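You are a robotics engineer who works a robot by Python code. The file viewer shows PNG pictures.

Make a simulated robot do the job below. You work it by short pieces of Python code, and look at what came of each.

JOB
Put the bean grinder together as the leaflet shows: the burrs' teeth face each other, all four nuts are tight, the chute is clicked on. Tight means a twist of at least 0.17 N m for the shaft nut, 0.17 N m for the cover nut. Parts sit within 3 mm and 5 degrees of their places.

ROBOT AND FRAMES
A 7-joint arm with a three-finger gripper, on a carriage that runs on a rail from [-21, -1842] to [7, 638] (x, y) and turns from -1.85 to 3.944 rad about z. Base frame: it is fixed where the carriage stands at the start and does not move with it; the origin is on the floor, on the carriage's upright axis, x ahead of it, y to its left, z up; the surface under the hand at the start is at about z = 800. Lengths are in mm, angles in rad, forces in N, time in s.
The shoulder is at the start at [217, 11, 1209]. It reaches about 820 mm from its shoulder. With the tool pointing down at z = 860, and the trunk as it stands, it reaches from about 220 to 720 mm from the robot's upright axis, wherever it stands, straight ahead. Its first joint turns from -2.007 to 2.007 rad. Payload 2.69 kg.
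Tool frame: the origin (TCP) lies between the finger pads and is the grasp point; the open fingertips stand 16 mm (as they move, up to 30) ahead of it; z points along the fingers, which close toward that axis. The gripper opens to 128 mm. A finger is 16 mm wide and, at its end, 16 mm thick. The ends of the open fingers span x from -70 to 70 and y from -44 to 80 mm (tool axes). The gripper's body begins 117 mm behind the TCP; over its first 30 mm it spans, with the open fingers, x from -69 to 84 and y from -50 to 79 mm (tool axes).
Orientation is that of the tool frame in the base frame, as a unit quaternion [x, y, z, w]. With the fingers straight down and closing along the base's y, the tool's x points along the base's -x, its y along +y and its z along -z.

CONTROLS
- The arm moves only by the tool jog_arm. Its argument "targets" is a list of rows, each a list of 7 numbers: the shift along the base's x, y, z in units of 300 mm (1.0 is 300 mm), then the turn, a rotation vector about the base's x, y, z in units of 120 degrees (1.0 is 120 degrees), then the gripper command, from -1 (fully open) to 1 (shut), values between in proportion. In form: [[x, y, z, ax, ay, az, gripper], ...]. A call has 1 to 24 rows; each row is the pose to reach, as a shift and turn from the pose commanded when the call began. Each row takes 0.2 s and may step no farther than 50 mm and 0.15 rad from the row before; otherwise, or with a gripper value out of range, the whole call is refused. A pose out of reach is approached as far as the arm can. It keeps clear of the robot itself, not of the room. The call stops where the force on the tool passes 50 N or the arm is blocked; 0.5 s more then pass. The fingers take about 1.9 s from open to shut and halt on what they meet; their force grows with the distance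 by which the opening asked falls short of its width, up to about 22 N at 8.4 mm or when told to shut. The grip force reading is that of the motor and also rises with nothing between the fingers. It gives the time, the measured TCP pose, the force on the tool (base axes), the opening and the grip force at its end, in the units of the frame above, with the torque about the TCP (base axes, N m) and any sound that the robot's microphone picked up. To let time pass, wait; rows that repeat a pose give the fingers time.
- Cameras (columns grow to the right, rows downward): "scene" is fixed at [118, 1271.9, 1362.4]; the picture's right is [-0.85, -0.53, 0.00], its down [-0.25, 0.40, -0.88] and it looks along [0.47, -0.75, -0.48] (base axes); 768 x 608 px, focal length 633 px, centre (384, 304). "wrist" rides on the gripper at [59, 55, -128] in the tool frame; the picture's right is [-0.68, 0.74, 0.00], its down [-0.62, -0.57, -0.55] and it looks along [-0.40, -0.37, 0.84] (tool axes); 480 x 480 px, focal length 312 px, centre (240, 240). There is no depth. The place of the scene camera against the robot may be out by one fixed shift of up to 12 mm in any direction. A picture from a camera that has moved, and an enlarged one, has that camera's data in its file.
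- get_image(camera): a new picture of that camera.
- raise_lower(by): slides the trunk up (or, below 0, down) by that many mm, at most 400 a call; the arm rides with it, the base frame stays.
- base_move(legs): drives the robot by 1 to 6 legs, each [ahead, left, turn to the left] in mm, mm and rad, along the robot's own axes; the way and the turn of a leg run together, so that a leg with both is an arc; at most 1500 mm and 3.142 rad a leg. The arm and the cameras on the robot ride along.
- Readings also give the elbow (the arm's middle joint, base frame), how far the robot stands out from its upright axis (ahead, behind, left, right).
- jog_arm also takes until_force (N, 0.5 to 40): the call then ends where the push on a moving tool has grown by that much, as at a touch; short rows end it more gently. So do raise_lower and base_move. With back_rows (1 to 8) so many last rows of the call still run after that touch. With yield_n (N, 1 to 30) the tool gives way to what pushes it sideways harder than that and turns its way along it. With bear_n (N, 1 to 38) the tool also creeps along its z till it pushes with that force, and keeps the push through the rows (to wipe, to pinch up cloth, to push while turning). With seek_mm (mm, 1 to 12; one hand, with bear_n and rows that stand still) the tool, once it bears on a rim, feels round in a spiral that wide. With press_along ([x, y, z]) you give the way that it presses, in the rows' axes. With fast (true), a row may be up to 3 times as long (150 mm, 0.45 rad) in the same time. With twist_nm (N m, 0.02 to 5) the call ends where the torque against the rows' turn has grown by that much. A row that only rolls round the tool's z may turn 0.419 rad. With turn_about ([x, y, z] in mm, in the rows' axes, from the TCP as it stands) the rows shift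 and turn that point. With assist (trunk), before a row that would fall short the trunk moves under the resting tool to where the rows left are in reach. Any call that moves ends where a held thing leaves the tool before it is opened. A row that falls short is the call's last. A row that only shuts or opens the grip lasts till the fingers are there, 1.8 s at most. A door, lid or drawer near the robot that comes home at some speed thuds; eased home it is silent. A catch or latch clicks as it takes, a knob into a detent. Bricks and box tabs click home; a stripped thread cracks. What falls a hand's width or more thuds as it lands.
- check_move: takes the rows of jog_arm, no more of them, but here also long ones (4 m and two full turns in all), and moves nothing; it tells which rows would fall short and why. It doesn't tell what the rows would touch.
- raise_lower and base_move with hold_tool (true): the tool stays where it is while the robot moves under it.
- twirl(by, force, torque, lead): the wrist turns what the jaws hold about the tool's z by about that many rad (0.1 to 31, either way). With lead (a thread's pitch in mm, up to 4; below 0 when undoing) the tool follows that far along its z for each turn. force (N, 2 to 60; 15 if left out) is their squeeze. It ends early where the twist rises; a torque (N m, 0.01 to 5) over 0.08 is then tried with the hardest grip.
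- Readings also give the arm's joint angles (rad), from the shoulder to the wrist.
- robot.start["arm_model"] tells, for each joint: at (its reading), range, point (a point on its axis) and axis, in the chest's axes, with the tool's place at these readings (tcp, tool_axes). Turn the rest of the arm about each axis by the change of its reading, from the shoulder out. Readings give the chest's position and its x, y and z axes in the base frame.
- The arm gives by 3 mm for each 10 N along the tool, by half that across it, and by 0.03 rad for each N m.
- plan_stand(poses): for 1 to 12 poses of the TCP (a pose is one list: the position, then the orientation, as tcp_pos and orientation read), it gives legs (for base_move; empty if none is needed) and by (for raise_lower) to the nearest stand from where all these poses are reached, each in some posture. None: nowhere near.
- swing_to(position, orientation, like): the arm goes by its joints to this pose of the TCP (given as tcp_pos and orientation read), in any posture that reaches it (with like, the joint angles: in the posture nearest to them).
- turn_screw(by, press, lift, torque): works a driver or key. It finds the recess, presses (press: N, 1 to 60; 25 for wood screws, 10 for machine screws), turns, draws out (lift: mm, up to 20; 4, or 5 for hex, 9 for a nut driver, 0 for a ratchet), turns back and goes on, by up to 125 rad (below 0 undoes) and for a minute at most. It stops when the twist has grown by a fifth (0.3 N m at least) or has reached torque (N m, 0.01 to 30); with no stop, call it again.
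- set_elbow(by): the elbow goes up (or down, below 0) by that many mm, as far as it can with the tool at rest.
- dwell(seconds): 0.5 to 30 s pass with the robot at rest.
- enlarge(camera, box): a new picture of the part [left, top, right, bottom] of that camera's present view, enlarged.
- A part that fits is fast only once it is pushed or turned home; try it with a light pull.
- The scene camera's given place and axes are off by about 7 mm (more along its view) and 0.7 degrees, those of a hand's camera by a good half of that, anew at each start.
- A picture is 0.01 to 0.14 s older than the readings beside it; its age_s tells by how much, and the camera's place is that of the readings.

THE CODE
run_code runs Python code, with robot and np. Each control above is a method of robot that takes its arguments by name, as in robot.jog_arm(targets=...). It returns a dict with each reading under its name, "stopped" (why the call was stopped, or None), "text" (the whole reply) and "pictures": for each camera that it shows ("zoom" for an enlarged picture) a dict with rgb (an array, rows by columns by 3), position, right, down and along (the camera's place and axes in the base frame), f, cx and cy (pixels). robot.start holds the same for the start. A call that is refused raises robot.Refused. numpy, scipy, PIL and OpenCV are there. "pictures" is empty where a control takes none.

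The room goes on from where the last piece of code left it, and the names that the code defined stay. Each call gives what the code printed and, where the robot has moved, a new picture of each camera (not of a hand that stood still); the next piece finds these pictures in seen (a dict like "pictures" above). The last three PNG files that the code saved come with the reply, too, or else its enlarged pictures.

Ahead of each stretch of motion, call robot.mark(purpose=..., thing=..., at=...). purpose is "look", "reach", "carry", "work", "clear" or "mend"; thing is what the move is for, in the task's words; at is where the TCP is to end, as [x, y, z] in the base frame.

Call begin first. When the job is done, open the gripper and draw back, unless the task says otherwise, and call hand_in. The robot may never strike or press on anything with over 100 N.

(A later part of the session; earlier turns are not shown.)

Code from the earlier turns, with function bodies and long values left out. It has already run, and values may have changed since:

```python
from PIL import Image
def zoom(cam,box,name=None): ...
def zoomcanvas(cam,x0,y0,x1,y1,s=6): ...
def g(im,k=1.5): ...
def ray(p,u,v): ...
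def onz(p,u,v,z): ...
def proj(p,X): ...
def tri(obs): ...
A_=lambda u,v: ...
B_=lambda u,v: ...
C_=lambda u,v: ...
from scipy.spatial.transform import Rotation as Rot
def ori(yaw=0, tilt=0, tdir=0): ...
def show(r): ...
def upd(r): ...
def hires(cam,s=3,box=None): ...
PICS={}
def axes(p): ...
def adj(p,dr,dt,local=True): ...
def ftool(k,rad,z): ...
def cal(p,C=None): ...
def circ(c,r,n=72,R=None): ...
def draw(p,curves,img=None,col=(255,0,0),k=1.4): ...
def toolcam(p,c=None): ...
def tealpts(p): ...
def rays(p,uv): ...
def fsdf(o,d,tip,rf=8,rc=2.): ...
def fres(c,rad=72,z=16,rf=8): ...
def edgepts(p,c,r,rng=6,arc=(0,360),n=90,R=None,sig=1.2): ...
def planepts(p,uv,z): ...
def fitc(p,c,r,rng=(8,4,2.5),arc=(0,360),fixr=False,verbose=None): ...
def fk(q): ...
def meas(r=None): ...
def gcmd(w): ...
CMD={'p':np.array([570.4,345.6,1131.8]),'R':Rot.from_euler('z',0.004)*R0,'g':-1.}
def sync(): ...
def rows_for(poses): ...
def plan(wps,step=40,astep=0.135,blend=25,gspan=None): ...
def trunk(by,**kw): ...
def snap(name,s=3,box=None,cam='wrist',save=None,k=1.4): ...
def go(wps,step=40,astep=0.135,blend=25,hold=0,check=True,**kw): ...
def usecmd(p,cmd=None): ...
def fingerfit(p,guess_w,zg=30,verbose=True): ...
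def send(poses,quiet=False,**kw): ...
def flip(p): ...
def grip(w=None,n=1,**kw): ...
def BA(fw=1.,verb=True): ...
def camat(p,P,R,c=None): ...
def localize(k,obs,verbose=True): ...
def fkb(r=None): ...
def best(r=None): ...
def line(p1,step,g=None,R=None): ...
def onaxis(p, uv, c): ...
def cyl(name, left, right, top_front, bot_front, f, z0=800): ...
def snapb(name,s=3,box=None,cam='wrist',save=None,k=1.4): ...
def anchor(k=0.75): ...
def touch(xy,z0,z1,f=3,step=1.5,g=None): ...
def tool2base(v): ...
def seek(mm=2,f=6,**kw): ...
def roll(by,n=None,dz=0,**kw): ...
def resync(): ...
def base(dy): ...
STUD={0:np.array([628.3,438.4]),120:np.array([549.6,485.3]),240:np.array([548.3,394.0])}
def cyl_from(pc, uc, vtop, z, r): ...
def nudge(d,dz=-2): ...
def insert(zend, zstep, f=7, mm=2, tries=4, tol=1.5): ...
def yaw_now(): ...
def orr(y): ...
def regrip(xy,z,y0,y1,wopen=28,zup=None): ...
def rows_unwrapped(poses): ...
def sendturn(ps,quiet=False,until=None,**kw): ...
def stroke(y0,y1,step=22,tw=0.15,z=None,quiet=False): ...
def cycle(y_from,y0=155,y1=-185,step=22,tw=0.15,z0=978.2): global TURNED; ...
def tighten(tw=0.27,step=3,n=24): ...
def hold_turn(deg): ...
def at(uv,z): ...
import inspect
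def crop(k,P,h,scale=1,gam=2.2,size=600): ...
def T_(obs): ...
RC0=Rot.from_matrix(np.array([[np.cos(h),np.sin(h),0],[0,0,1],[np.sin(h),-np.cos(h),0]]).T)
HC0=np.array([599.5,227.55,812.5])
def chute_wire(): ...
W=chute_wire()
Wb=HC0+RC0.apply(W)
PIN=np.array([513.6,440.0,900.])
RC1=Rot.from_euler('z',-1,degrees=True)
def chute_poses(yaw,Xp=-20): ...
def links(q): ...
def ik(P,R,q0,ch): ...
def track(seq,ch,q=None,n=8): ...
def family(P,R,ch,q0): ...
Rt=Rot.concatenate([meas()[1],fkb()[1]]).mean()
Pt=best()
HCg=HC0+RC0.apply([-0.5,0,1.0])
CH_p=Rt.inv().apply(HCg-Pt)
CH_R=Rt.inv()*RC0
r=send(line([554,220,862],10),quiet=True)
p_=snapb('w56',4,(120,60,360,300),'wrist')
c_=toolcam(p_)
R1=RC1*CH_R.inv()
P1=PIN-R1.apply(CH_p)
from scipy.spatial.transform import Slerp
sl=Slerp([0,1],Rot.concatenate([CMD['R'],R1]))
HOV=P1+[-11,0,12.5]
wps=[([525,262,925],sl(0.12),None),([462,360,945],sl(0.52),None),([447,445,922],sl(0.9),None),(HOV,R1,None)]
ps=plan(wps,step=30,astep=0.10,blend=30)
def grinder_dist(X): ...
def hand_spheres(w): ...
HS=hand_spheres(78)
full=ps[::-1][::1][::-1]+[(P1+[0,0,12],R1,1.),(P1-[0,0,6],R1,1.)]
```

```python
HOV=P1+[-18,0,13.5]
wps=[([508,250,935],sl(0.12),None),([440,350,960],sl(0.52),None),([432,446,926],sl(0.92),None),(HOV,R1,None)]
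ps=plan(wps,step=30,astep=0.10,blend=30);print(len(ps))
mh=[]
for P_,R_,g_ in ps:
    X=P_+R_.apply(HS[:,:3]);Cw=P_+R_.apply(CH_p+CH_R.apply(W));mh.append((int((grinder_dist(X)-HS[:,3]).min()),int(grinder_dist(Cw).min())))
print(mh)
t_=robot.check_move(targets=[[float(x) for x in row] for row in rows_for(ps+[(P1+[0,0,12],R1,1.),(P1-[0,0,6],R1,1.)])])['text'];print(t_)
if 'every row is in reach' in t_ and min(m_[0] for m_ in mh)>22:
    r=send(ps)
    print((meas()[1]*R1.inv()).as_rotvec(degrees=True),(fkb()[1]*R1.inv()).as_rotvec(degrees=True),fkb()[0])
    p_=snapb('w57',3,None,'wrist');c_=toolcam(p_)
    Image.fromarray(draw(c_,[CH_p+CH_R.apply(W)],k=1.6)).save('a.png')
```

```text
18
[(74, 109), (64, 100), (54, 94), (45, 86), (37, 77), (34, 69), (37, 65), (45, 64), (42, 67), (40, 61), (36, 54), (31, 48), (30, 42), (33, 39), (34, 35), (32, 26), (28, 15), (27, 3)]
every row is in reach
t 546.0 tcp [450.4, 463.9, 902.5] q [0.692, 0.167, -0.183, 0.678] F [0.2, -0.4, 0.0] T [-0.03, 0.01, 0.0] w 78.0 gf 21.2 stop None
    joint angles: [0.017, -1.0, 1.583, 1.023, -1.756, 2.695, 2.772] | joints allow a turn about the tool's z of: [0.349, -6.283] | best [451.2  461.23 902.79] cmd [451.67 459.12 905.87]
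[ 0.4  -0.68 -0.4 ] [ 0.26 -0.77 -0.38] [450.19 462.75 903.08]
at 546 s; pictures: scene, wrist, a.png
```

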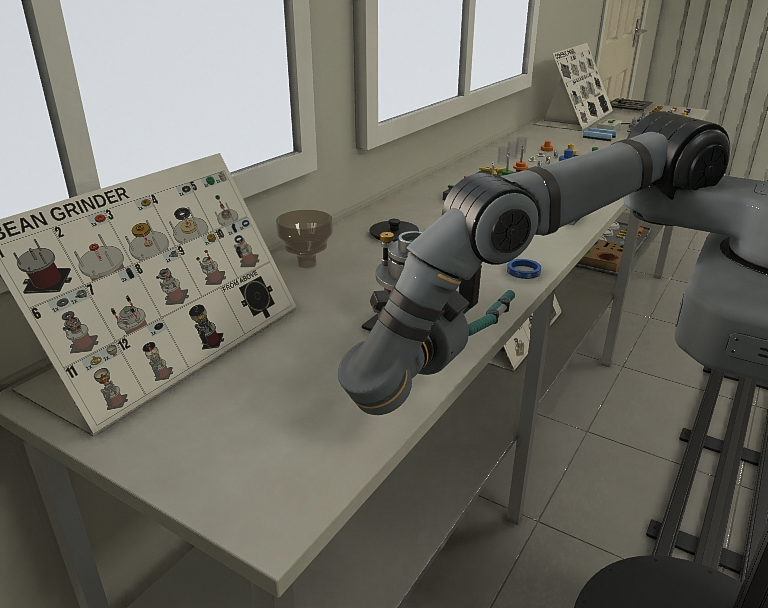

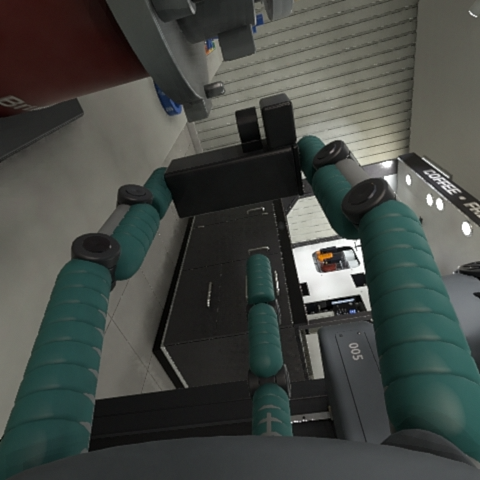

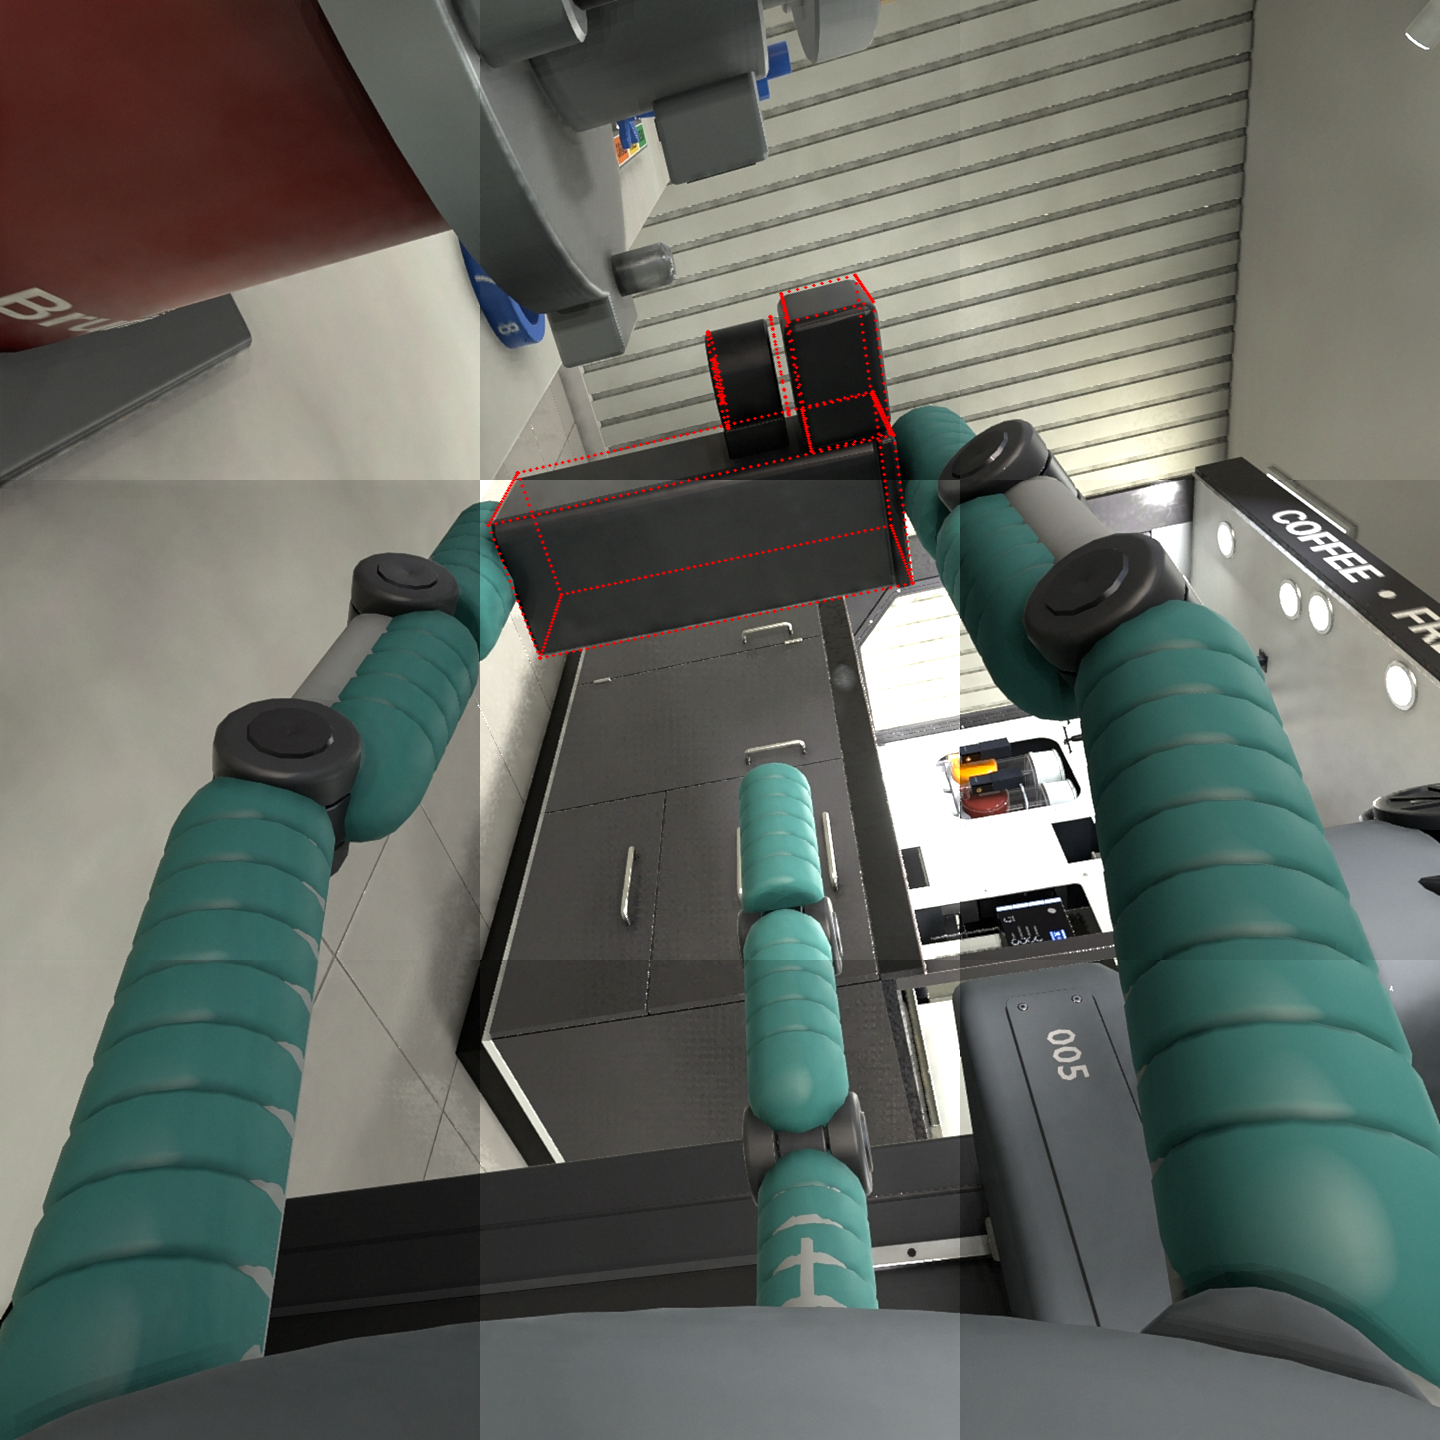

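```python
def gr_wire():
    L=[];t=np.radians(np.arange(60,300,1.5))
    for rr,z_ in ((63,900),(63,890),(43,900),(43,928.5),(42.5,941.7)):L.append(np.c_[575.5+rr*np.cos(t),439.3+rr*np.sin(t),0*t+z_])
    import itertools
    def box(x0,x1,y0,y1,z0,z1):
        V=np.array(list(itertools.product((x0,x1),(y0,y1),(z0,z1))))
        for i in range(8):
            for j in range(i):
                if (V[i]!=V[j]).sum()==1: L.append(PIN+np.linspace(V[i],V[j],max(3,int(np.linalg.norm(V[i]-V[j])/1.0))))
    box(-8.35,-.6,-11.5,11.5,-10,0);box(10.3,20,-10.4,8.6,10.5,24.5)
    t=np.linspace(0,2*np.pi,24)
    for rr,z_ in ((3,0),(3,7.5),(1.6,9)):L.append(PIN+np.c_[rr*np.cos(t),rr*np.sin(t),0*t+z_])
    return np.vstack(L)
GW=gr_wire()
p_=snapb('w57z',6,(140,0,300,160),'wrist');c_=cal(p_)
Image.fromarray(np.hstack([g(c_['rgb'],1.7),draw(c_,[GW],k=1.7)])).save('a.png')
print(c_['position'],c_['f'],c_['rgb'].shape)
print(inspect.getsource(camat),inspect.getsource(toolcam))
```

```text
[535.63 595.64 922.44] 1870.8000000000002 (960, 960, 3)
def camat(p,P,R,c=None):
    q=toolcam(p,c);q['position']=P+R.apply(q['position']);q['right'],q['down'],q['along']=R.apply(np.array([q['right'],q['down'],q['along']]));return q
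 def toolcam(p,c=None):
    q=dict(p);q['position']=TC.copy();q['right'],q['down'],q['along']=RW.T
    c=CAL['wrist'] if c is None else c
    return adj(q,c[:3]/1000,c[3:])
at 546 s; pictures: a.png
```

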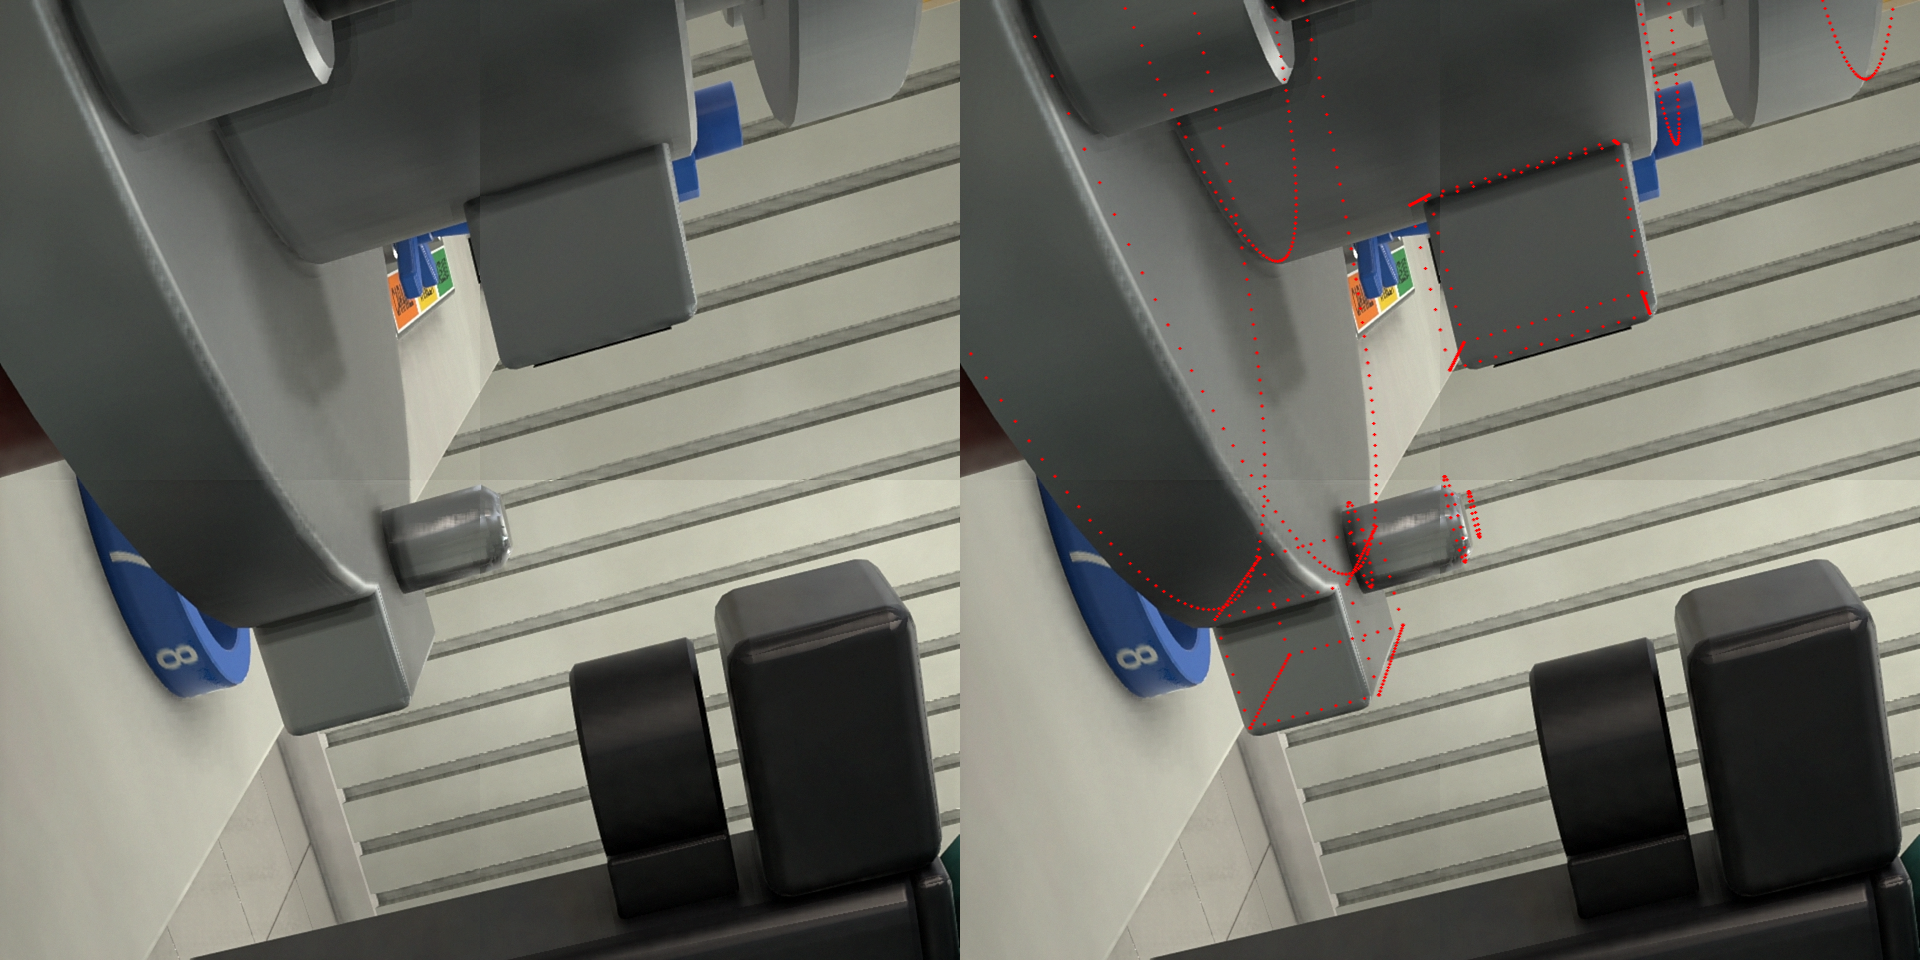

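```python
p_=snapb('s57',6,(440,250,520,330),'scene');c_=cal(p_)
Rt=Rot.concatenate([meas()[1],fkb()[1]]).mean();Pt=best()
Cw=Pt+Rt.apply(CH_p+CH_R.apply(W));print('socket',Pt+Rt.apply(CH_p))
A1=crop('s57',[490,440,900],50,size=900)
A0=crop('s52',[515,440,910],25,size=900)
Image.fromarray(np.hstack([draw(A1,[Cw],k=2.0),draw(A0,[GW],k=1.6)])).save('a.png')
```

```text
socket [494.9  441.77 910.87]
at 546 s; pictures: a.png
```

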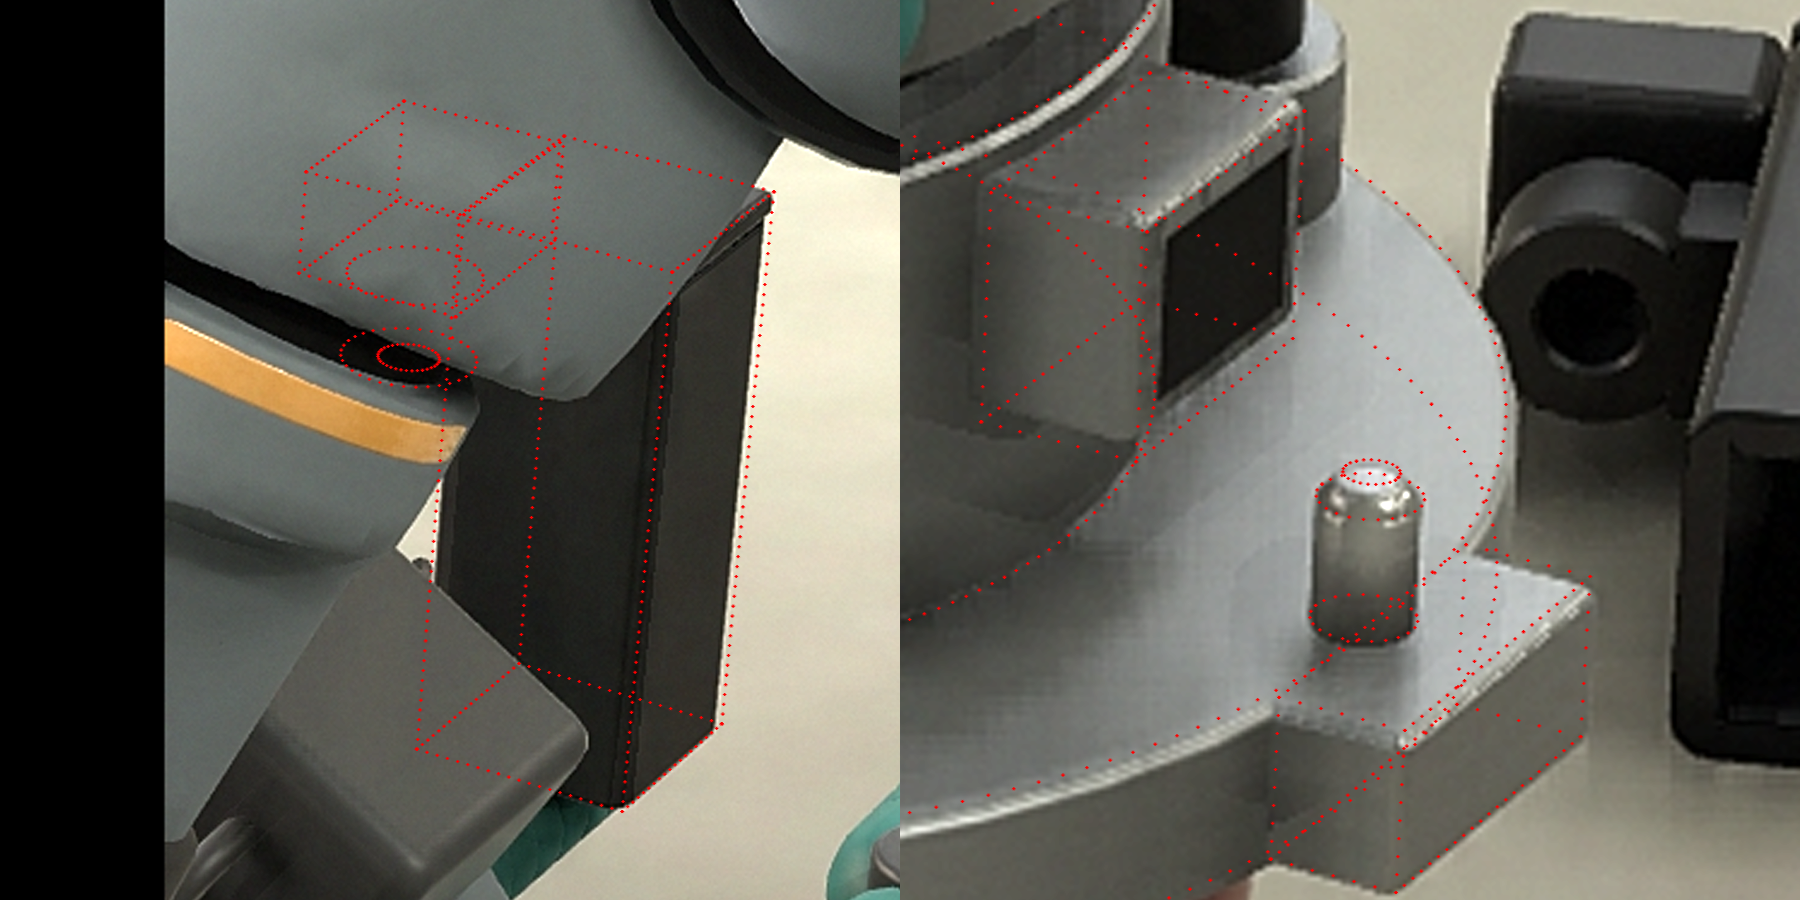

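```python
b0=best()
Rc=Rot.from_rotvec(np.radians([-0.2,0.5,0.2]))*R1
r=send(line(CMD['p']+[17.6,-0.6,1.2],4,R=Rc),until_force=4)
print('moved',best()-b0)
def chute_look(nm):
    global Rt,Pt
    Rt=Rot.concatenate([meas()[1],fkb()[1]]).mean();Pt=best()
    print('socket',Pt+Rt.apply(CH_p),'rot',(Rt*R1.inv()).as_rotvec(degrees=True))
    p_=snapb('w'+nm,6,(190,50,310,170),'wrist');c_=cal(p_)
    Cw=Pt+Rt.apply(CH_p+CH_R.apply(W))
    p_=snapb('s'+nm,6,(425,240,505,330),'scene')
    A1=crop('s'+nm,[500,440,900],45,size=720)
    Image.fromarray(np.hstack([g(c_['rgb'],1.8),draw(c_,[GW,Cw],k=1.8),draw(A1,[Cw],k=2.0)])).save('a.png')
chute_look('58')
```

```text
t 547.4 tcp [469.5, 461.6, 905.8] q [0.69, 0.171, -0.186, 0.679] F [0.1, 0.8, 0.2] T [0.0, 0.04, 0.04] w 78.0 gf 20.9 stop None
    joint angles: [-0.03, -0.909, 1.58, 1.014, -1.801, 2.688, 2.738] | joints allow a turn about the tool's z of: [0.349, -6.109] | best [469.31 459.21 906.06] cmd [469.27 458.52 907.07]
moved [18.12 -2.02  3.27]
socket [513.13 439.84 913.72] rot [ 0.19 -0.11 -0.29]
at 547 s; pictures: scene, wrist
```

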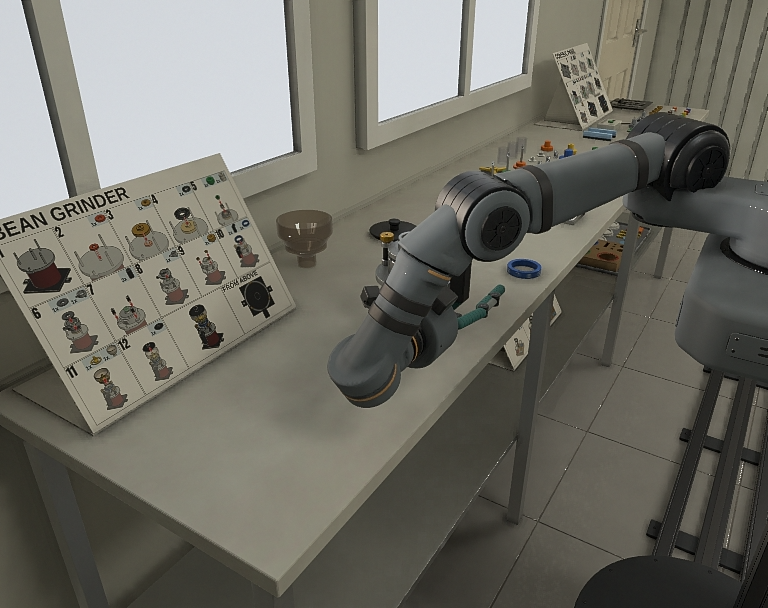

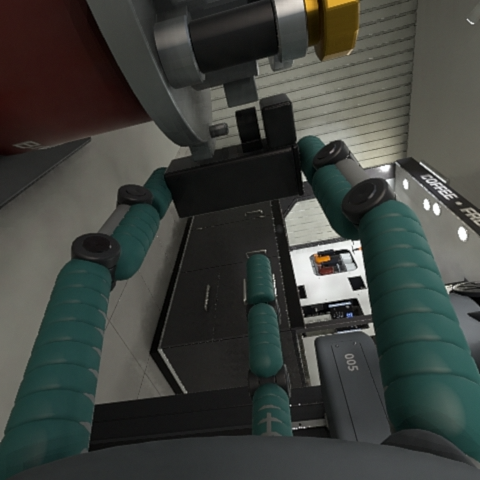

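View /workdir/runs/start0/a.png

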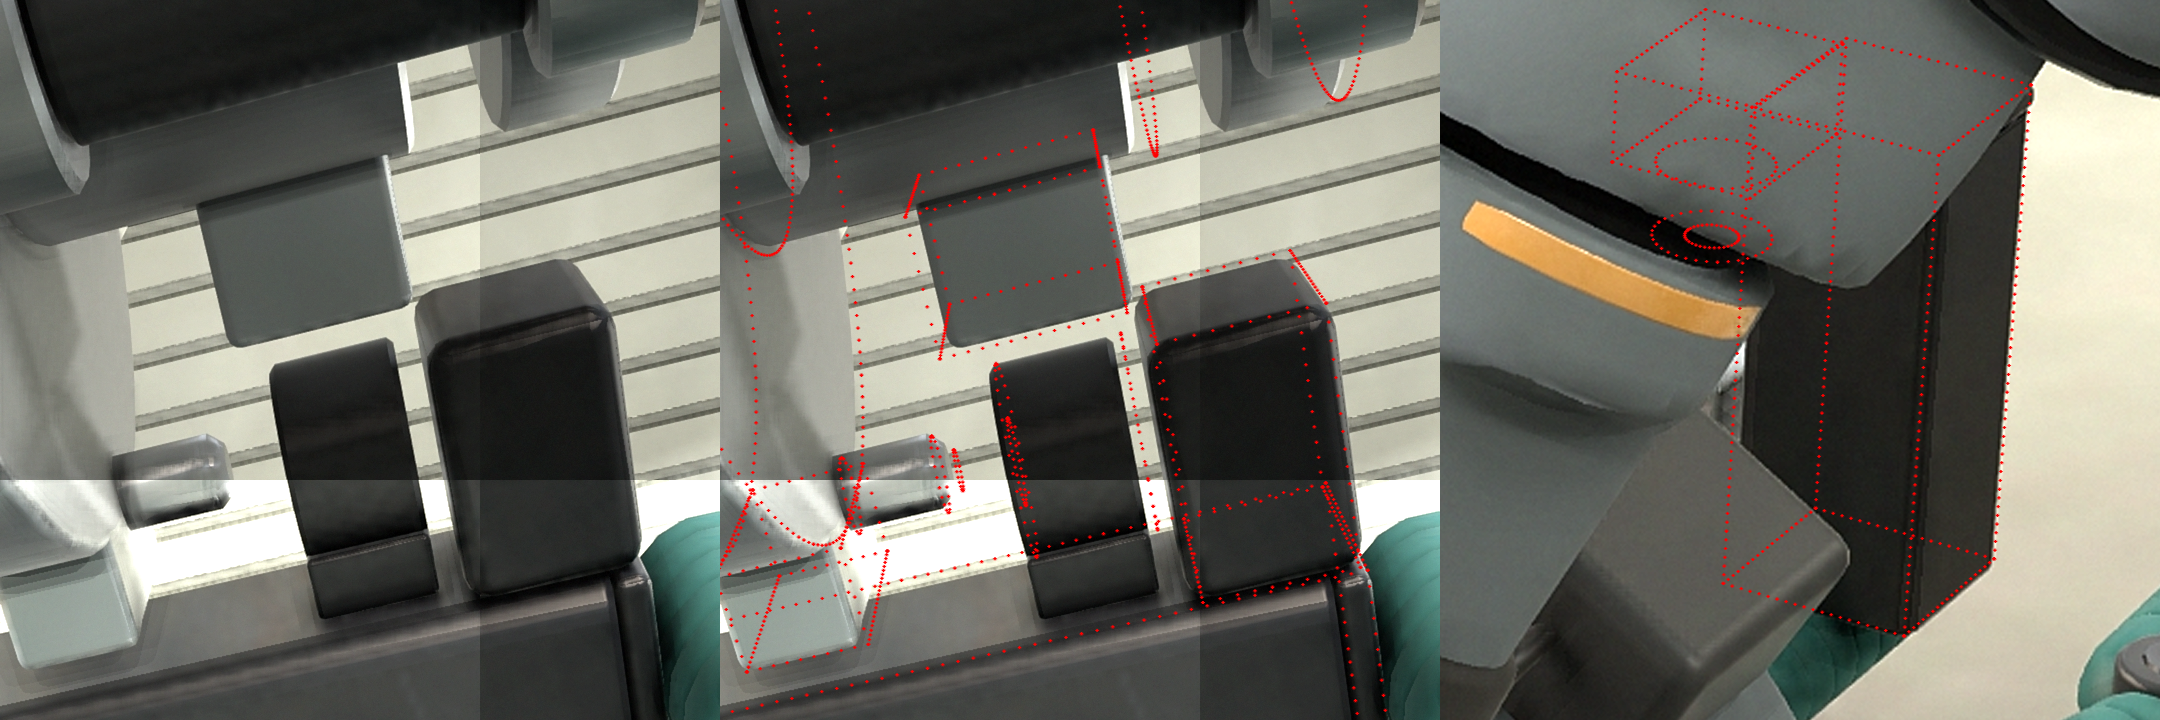

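```python
b0=best();z0=CMD['p'][2]
r=touch(CMD['p'][:2]+[0.1,0],z0-1.5,z0-13.5,f=4,step=1.5)
print('moved',best()-b0)
chute_look('59')
Image.open('a.png').save('b.png')
```

```text
t 549.2 tcp [468.4, 461.9, 901.2] q [0.691, 0.172, -0.185, 0.678] F [1.5, -0.3, -0.5] T [0.01, 0.0, -0.01] w 78.0 gf 21.1 stop stopped in row 7: the force on the tool changed by as much as was asked; the commanded pose now lies on the row's line, as far along as the tool got
    joint angles: [-0.037, -0.899, 1.6, 0.995, -1.801, 2.681, 2.74] | joints allow a turn about the tool's z of: [0.349, -6.109] | best [469.45 459.06 900.84] cmd [469.33 458.52 900.84]
moved [ 0.13 -0.15 -5.22]
socket [513.32 439.79 908.42] rot [ 0.29 -0.05 -0.15]
at 549 s; pictures: scene, wrist
```

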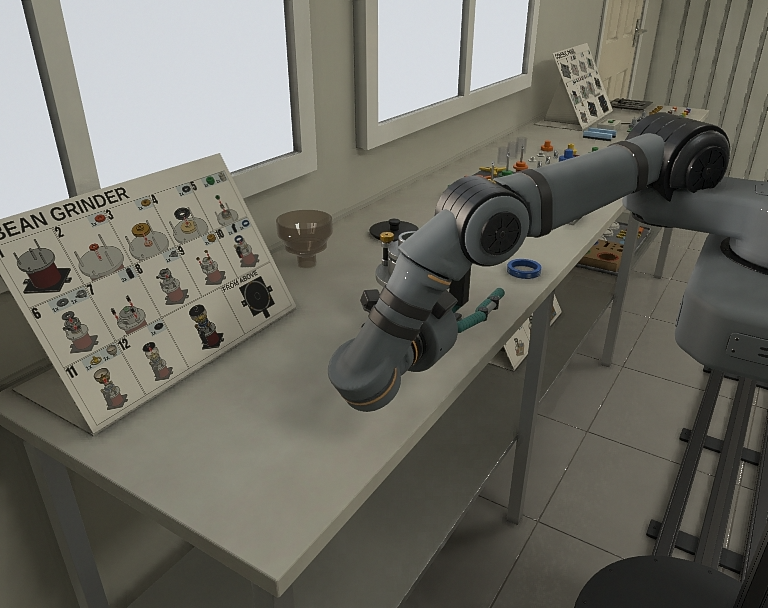

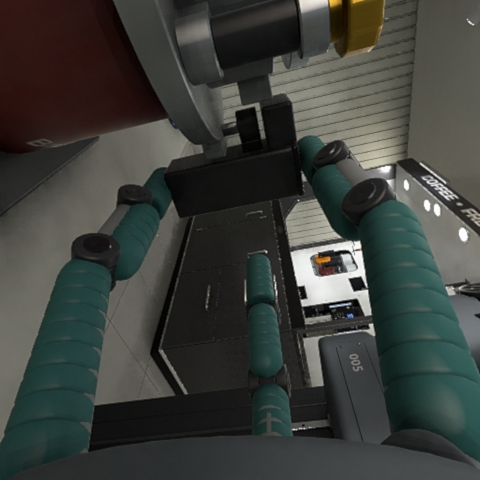

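View /workdir/runs/start0/a.png

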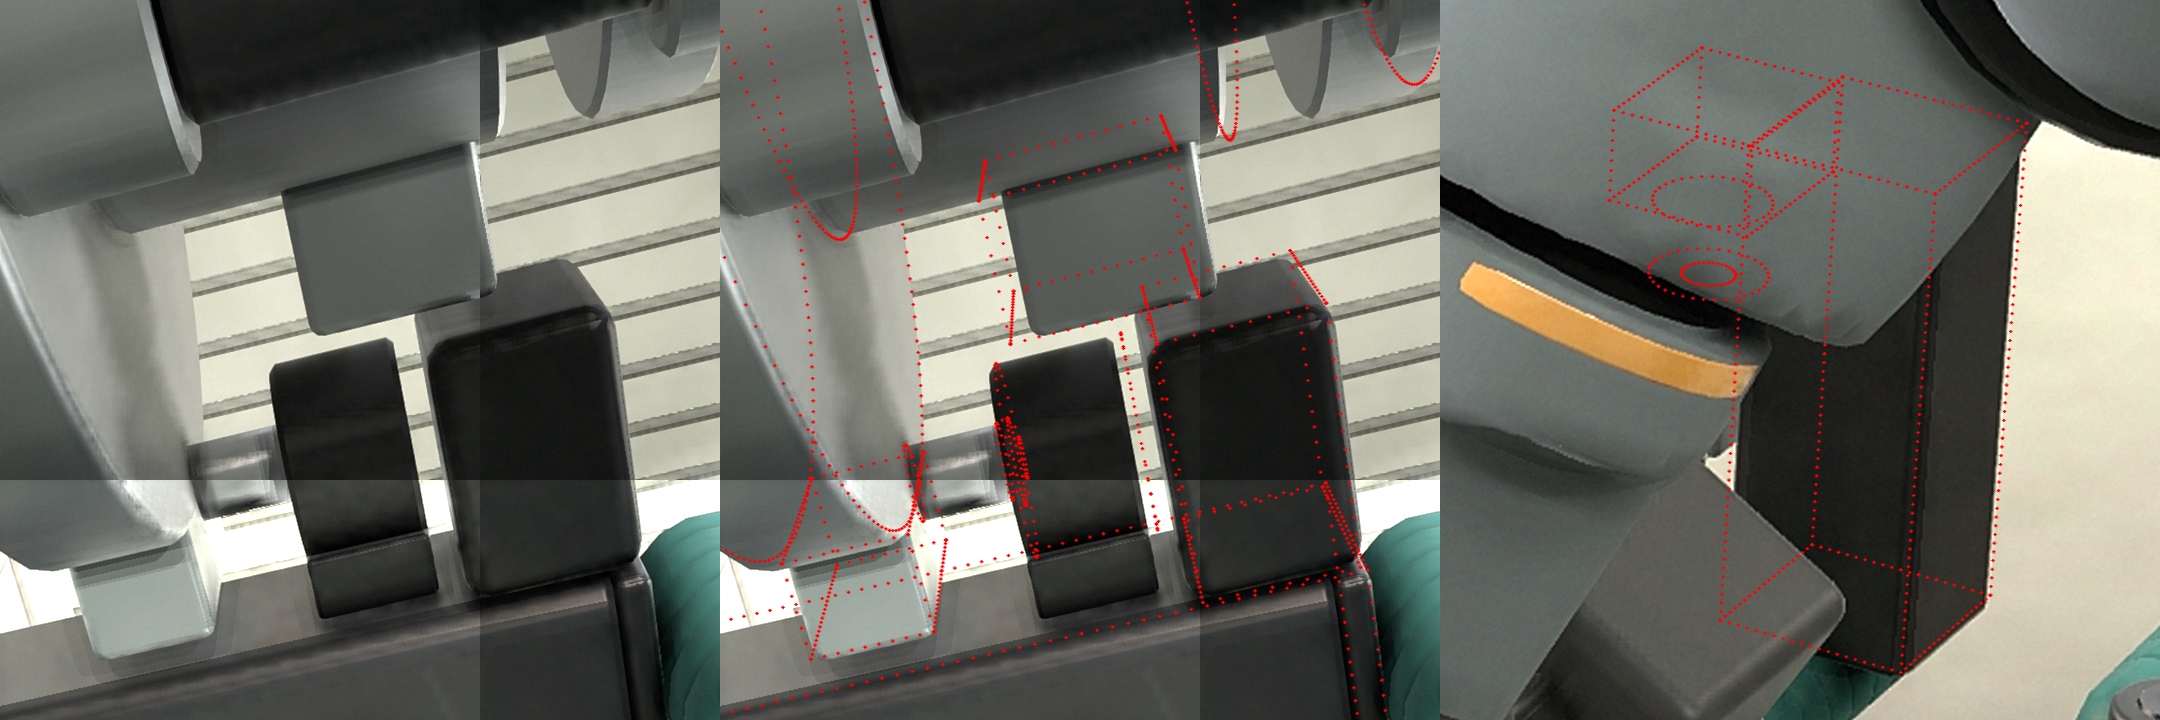

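```python
robot.mark(purpose='work',thing='chute',at=[469.6,459,892.4])
b0=best();z0=CMD['p'][2]
r=touch(CMD['p'][:2]+[0.3,0],z0-1.5,z0-15,f=14,step=1.5)
print(r['text'])
print('moved',best()-b0)
chute_look('60')
Image.open('a.png').save('b60.png')
```

```text
t 551.5 tcp [469.2, 461.8, 892.5] q [0.686, 0.172, -0.184, 0.682] F [0.7, -0.4, 1.3] T [-0.06, -0.02, 0.02] w 77.6 gf 21.0 stop stopped in row 9: the force on the tool changed by as much as was asked; the commanded pose now lies on the row's line, as far along as the tool got
    joint angles: [-0.056, -0.878, 1.632, 0.97, -1.808, 2.679, 2.745] | joints allow a turn about the tool's z of: [0.349, -6.109] | heard: snap | best [470.01 459.08 892.47] cmd [469.51 458.52 892.45]
clock: 551.5
tcp_pos: [469.2, 461.8, 892.5]
orientation: [0.686, 0.172, -0.184, 0.682]
wrist_force: [0.7, -0.4, 1.3]
wrist_torque: [-0.06, -0.02, 0.02]
grip_width: 77.6
grip_force: 21.0
joint angles: [-0.056, -0.878, 1.632, 0.97, -1.808, 2.679, 2.745]
elbow: [386.7, 618.1, 1074.3]
joints allow a turn about the tool's z of: [0.349, -6.109]
trunk travel left (down, up): [-745.0, 245.0]
robot x, y, heading: [7.3, 376.1, 0.013]
stands out: [575.0, 218.0, 475.0, 2430.0]
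chest position: [4.2, 375.3, 1127.6]
chest axes: [[0.9999, 0.0152, 0.0], [-0.0152, 0.9999, 0.0], [0.0, 0.0, 1.0]]
heard: snap
stopped in row 9: the force on the tool changed by as much as was asked; the commanded pose now lies on the row's line, as far along as the tool got
moved [ 0.57  0.02 -8.38]
socket [513.97 440.12 900.32] rot [-0.28 -0.17  0.15]
at 551 s; pictures: scene, wrist
```

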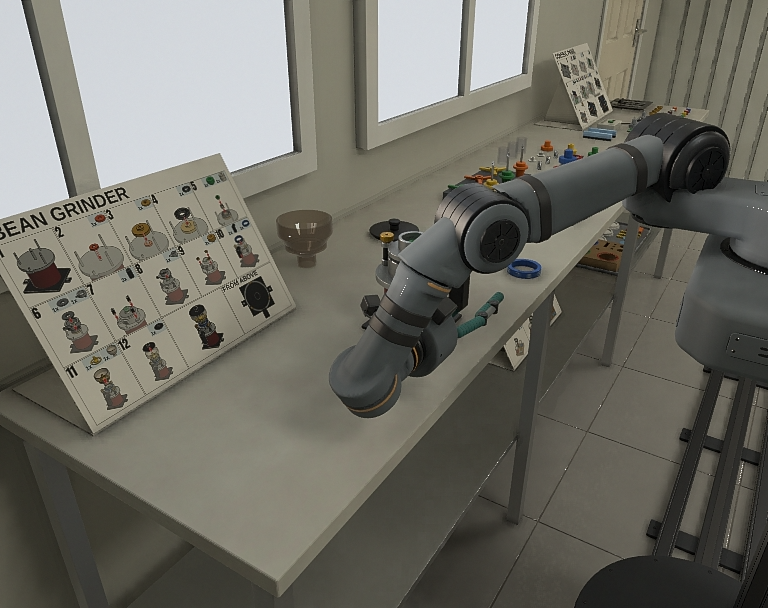

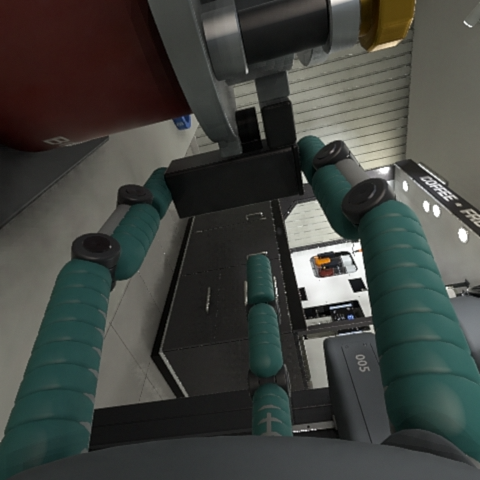

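```python
b0=best();z0=CMD['p'][2]
r=send([(CMD['p']+[0,0,dz],CMD['R'],1.) for dz in (1,2,3,4,5)],until_force=3.5)
print('moved',best()-b0)
im0=PICS['w60']['rgb']
chute_look('61')
Image.fromarray(np.hstack([g(im0,1.8),g(PICS['w61']['rgb'],1.8)])).save('c61.png')
```

```text
t 552.6 tcp [469.2, 461.8, 892.6] q [0.687, 0.173, -0.184, 0.681] F [0.9, 0.6, -0.7] T [-0.16, -0.12, 0.04] w 77.6 gf 21.7 stop stopped in row 3: the force on the tool changed by as much as was asked; the commanded pose now lies on the row's line, as far along as the tool got
    joint angles: [-0.054, -0.881, 1.63, 0.972, -1.805, 2.677, 2.747] | joints allow a turn about the tool's z of: [0.349, -6.109] | best [469.97 459.18 892.7 ] cmd [469.51 458.52 892.7 ]
moved [-0.04  0.1   0.23]
socket [513.95 440.22 900.48] rot [-0.16 -0.12  0.17]
at 553 s; pictures: scene, wrist, c61.png
```

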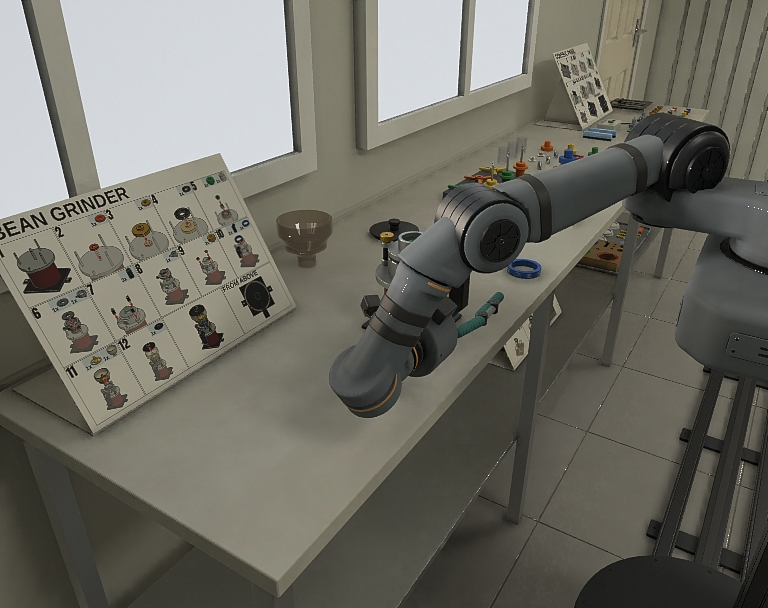

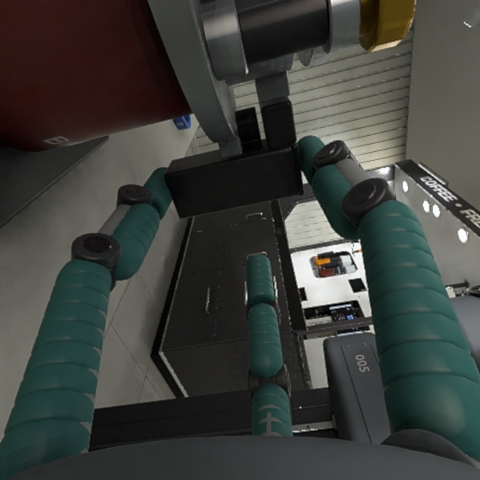

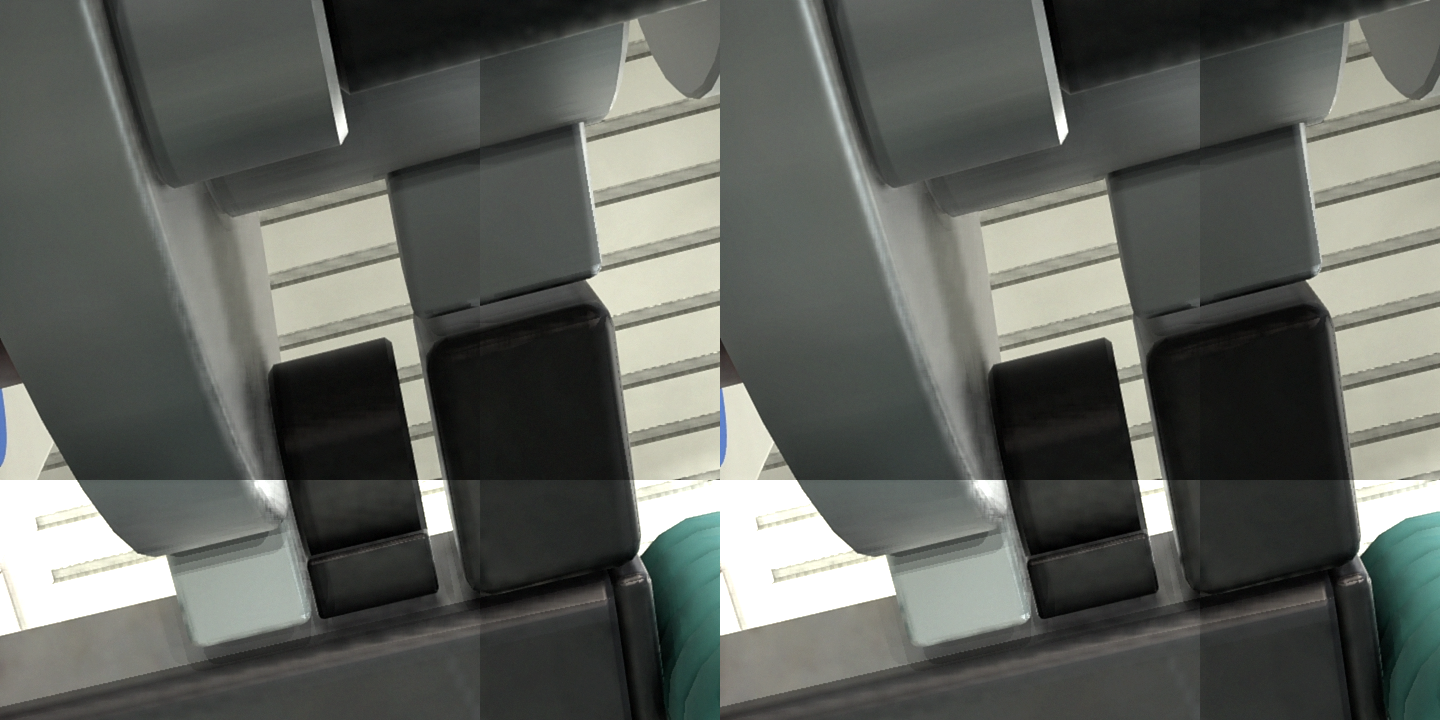

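```python
c_=cal(PICS['w53'])
Qr=crop('w53',[485,136,808],45,size=700)
def circ3(c,r_,z_,n=90):
    t=np.linspace(0,2*np.pi,n);return np.c_[c[0]+r_*np.cos(t),c[1]+r_*np.sin(t),0*t+z_]
Image.fromarray(draw(Qr,[circ3((485,136),34,813),circ3((485,136),26.5,813),circ3((485,136),34,800)],k=1.6)).save('r.png')
good=[]
for k,p_ in PICS.items():
    if p_.get('cam')=='wrist' and 'tcp' in p_:
        c_=cal(p_);X=np.array([884,342,850.]);dd=(X-c_['position'])@c_['along']
        if dd>0:
            u,v=proj(c_,X)
            if 20<u<c_['rgb'].shape[1]-20 and 20<v<c_['rgb'].shape[0]-20:good.append((round(float(c_['f']/dd),1),k,np.round(c_['position']).tolist()))
print(sorted(good)[::-1])
p_=snapb('shop',6,(265,198,345,278),'scene')
ks=['shop']+[x[1] for x in sorted(good)[::-1][:5]]
QH={k:crop(k,[884,342,850],85,size=640) for k in ks}
while len(ks)<6:ks.append(ks[0])
Image.fromarray(np.vstack([np.hstack([g(QH[k]['rgb'],1.5) for k in ks[i*3:i*3+3]]) for i in range(2)])).save('h.png')
```

```text
[(6.2, 'hop1', [778.0, 300.0, 1006.0]), (3.3, 'w33', [580.0, 233.0, 1009.0]), (2.5, 'w7', [548.0, 516.0, 1116.0]), (2.5, 'w10', [551.0, 520.0, 1114.0]), (2.4, 'w6', [548.0, 518.0, 1145.0]), (2.4, 'w36', [547.0, 516.0, 1131.0]), (2.1, 'w2', [508.0, 400.0, 1169.0]), (1.9, 'w22', [496.0, 627.0, 1145.0]), (1.9, 'w13', [498.0, 758.0, 1085.0]), (1.8, 'w1', [508.0, 400.0, 1269.0])]
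at 553 s; pictures: r.png, h.png
```

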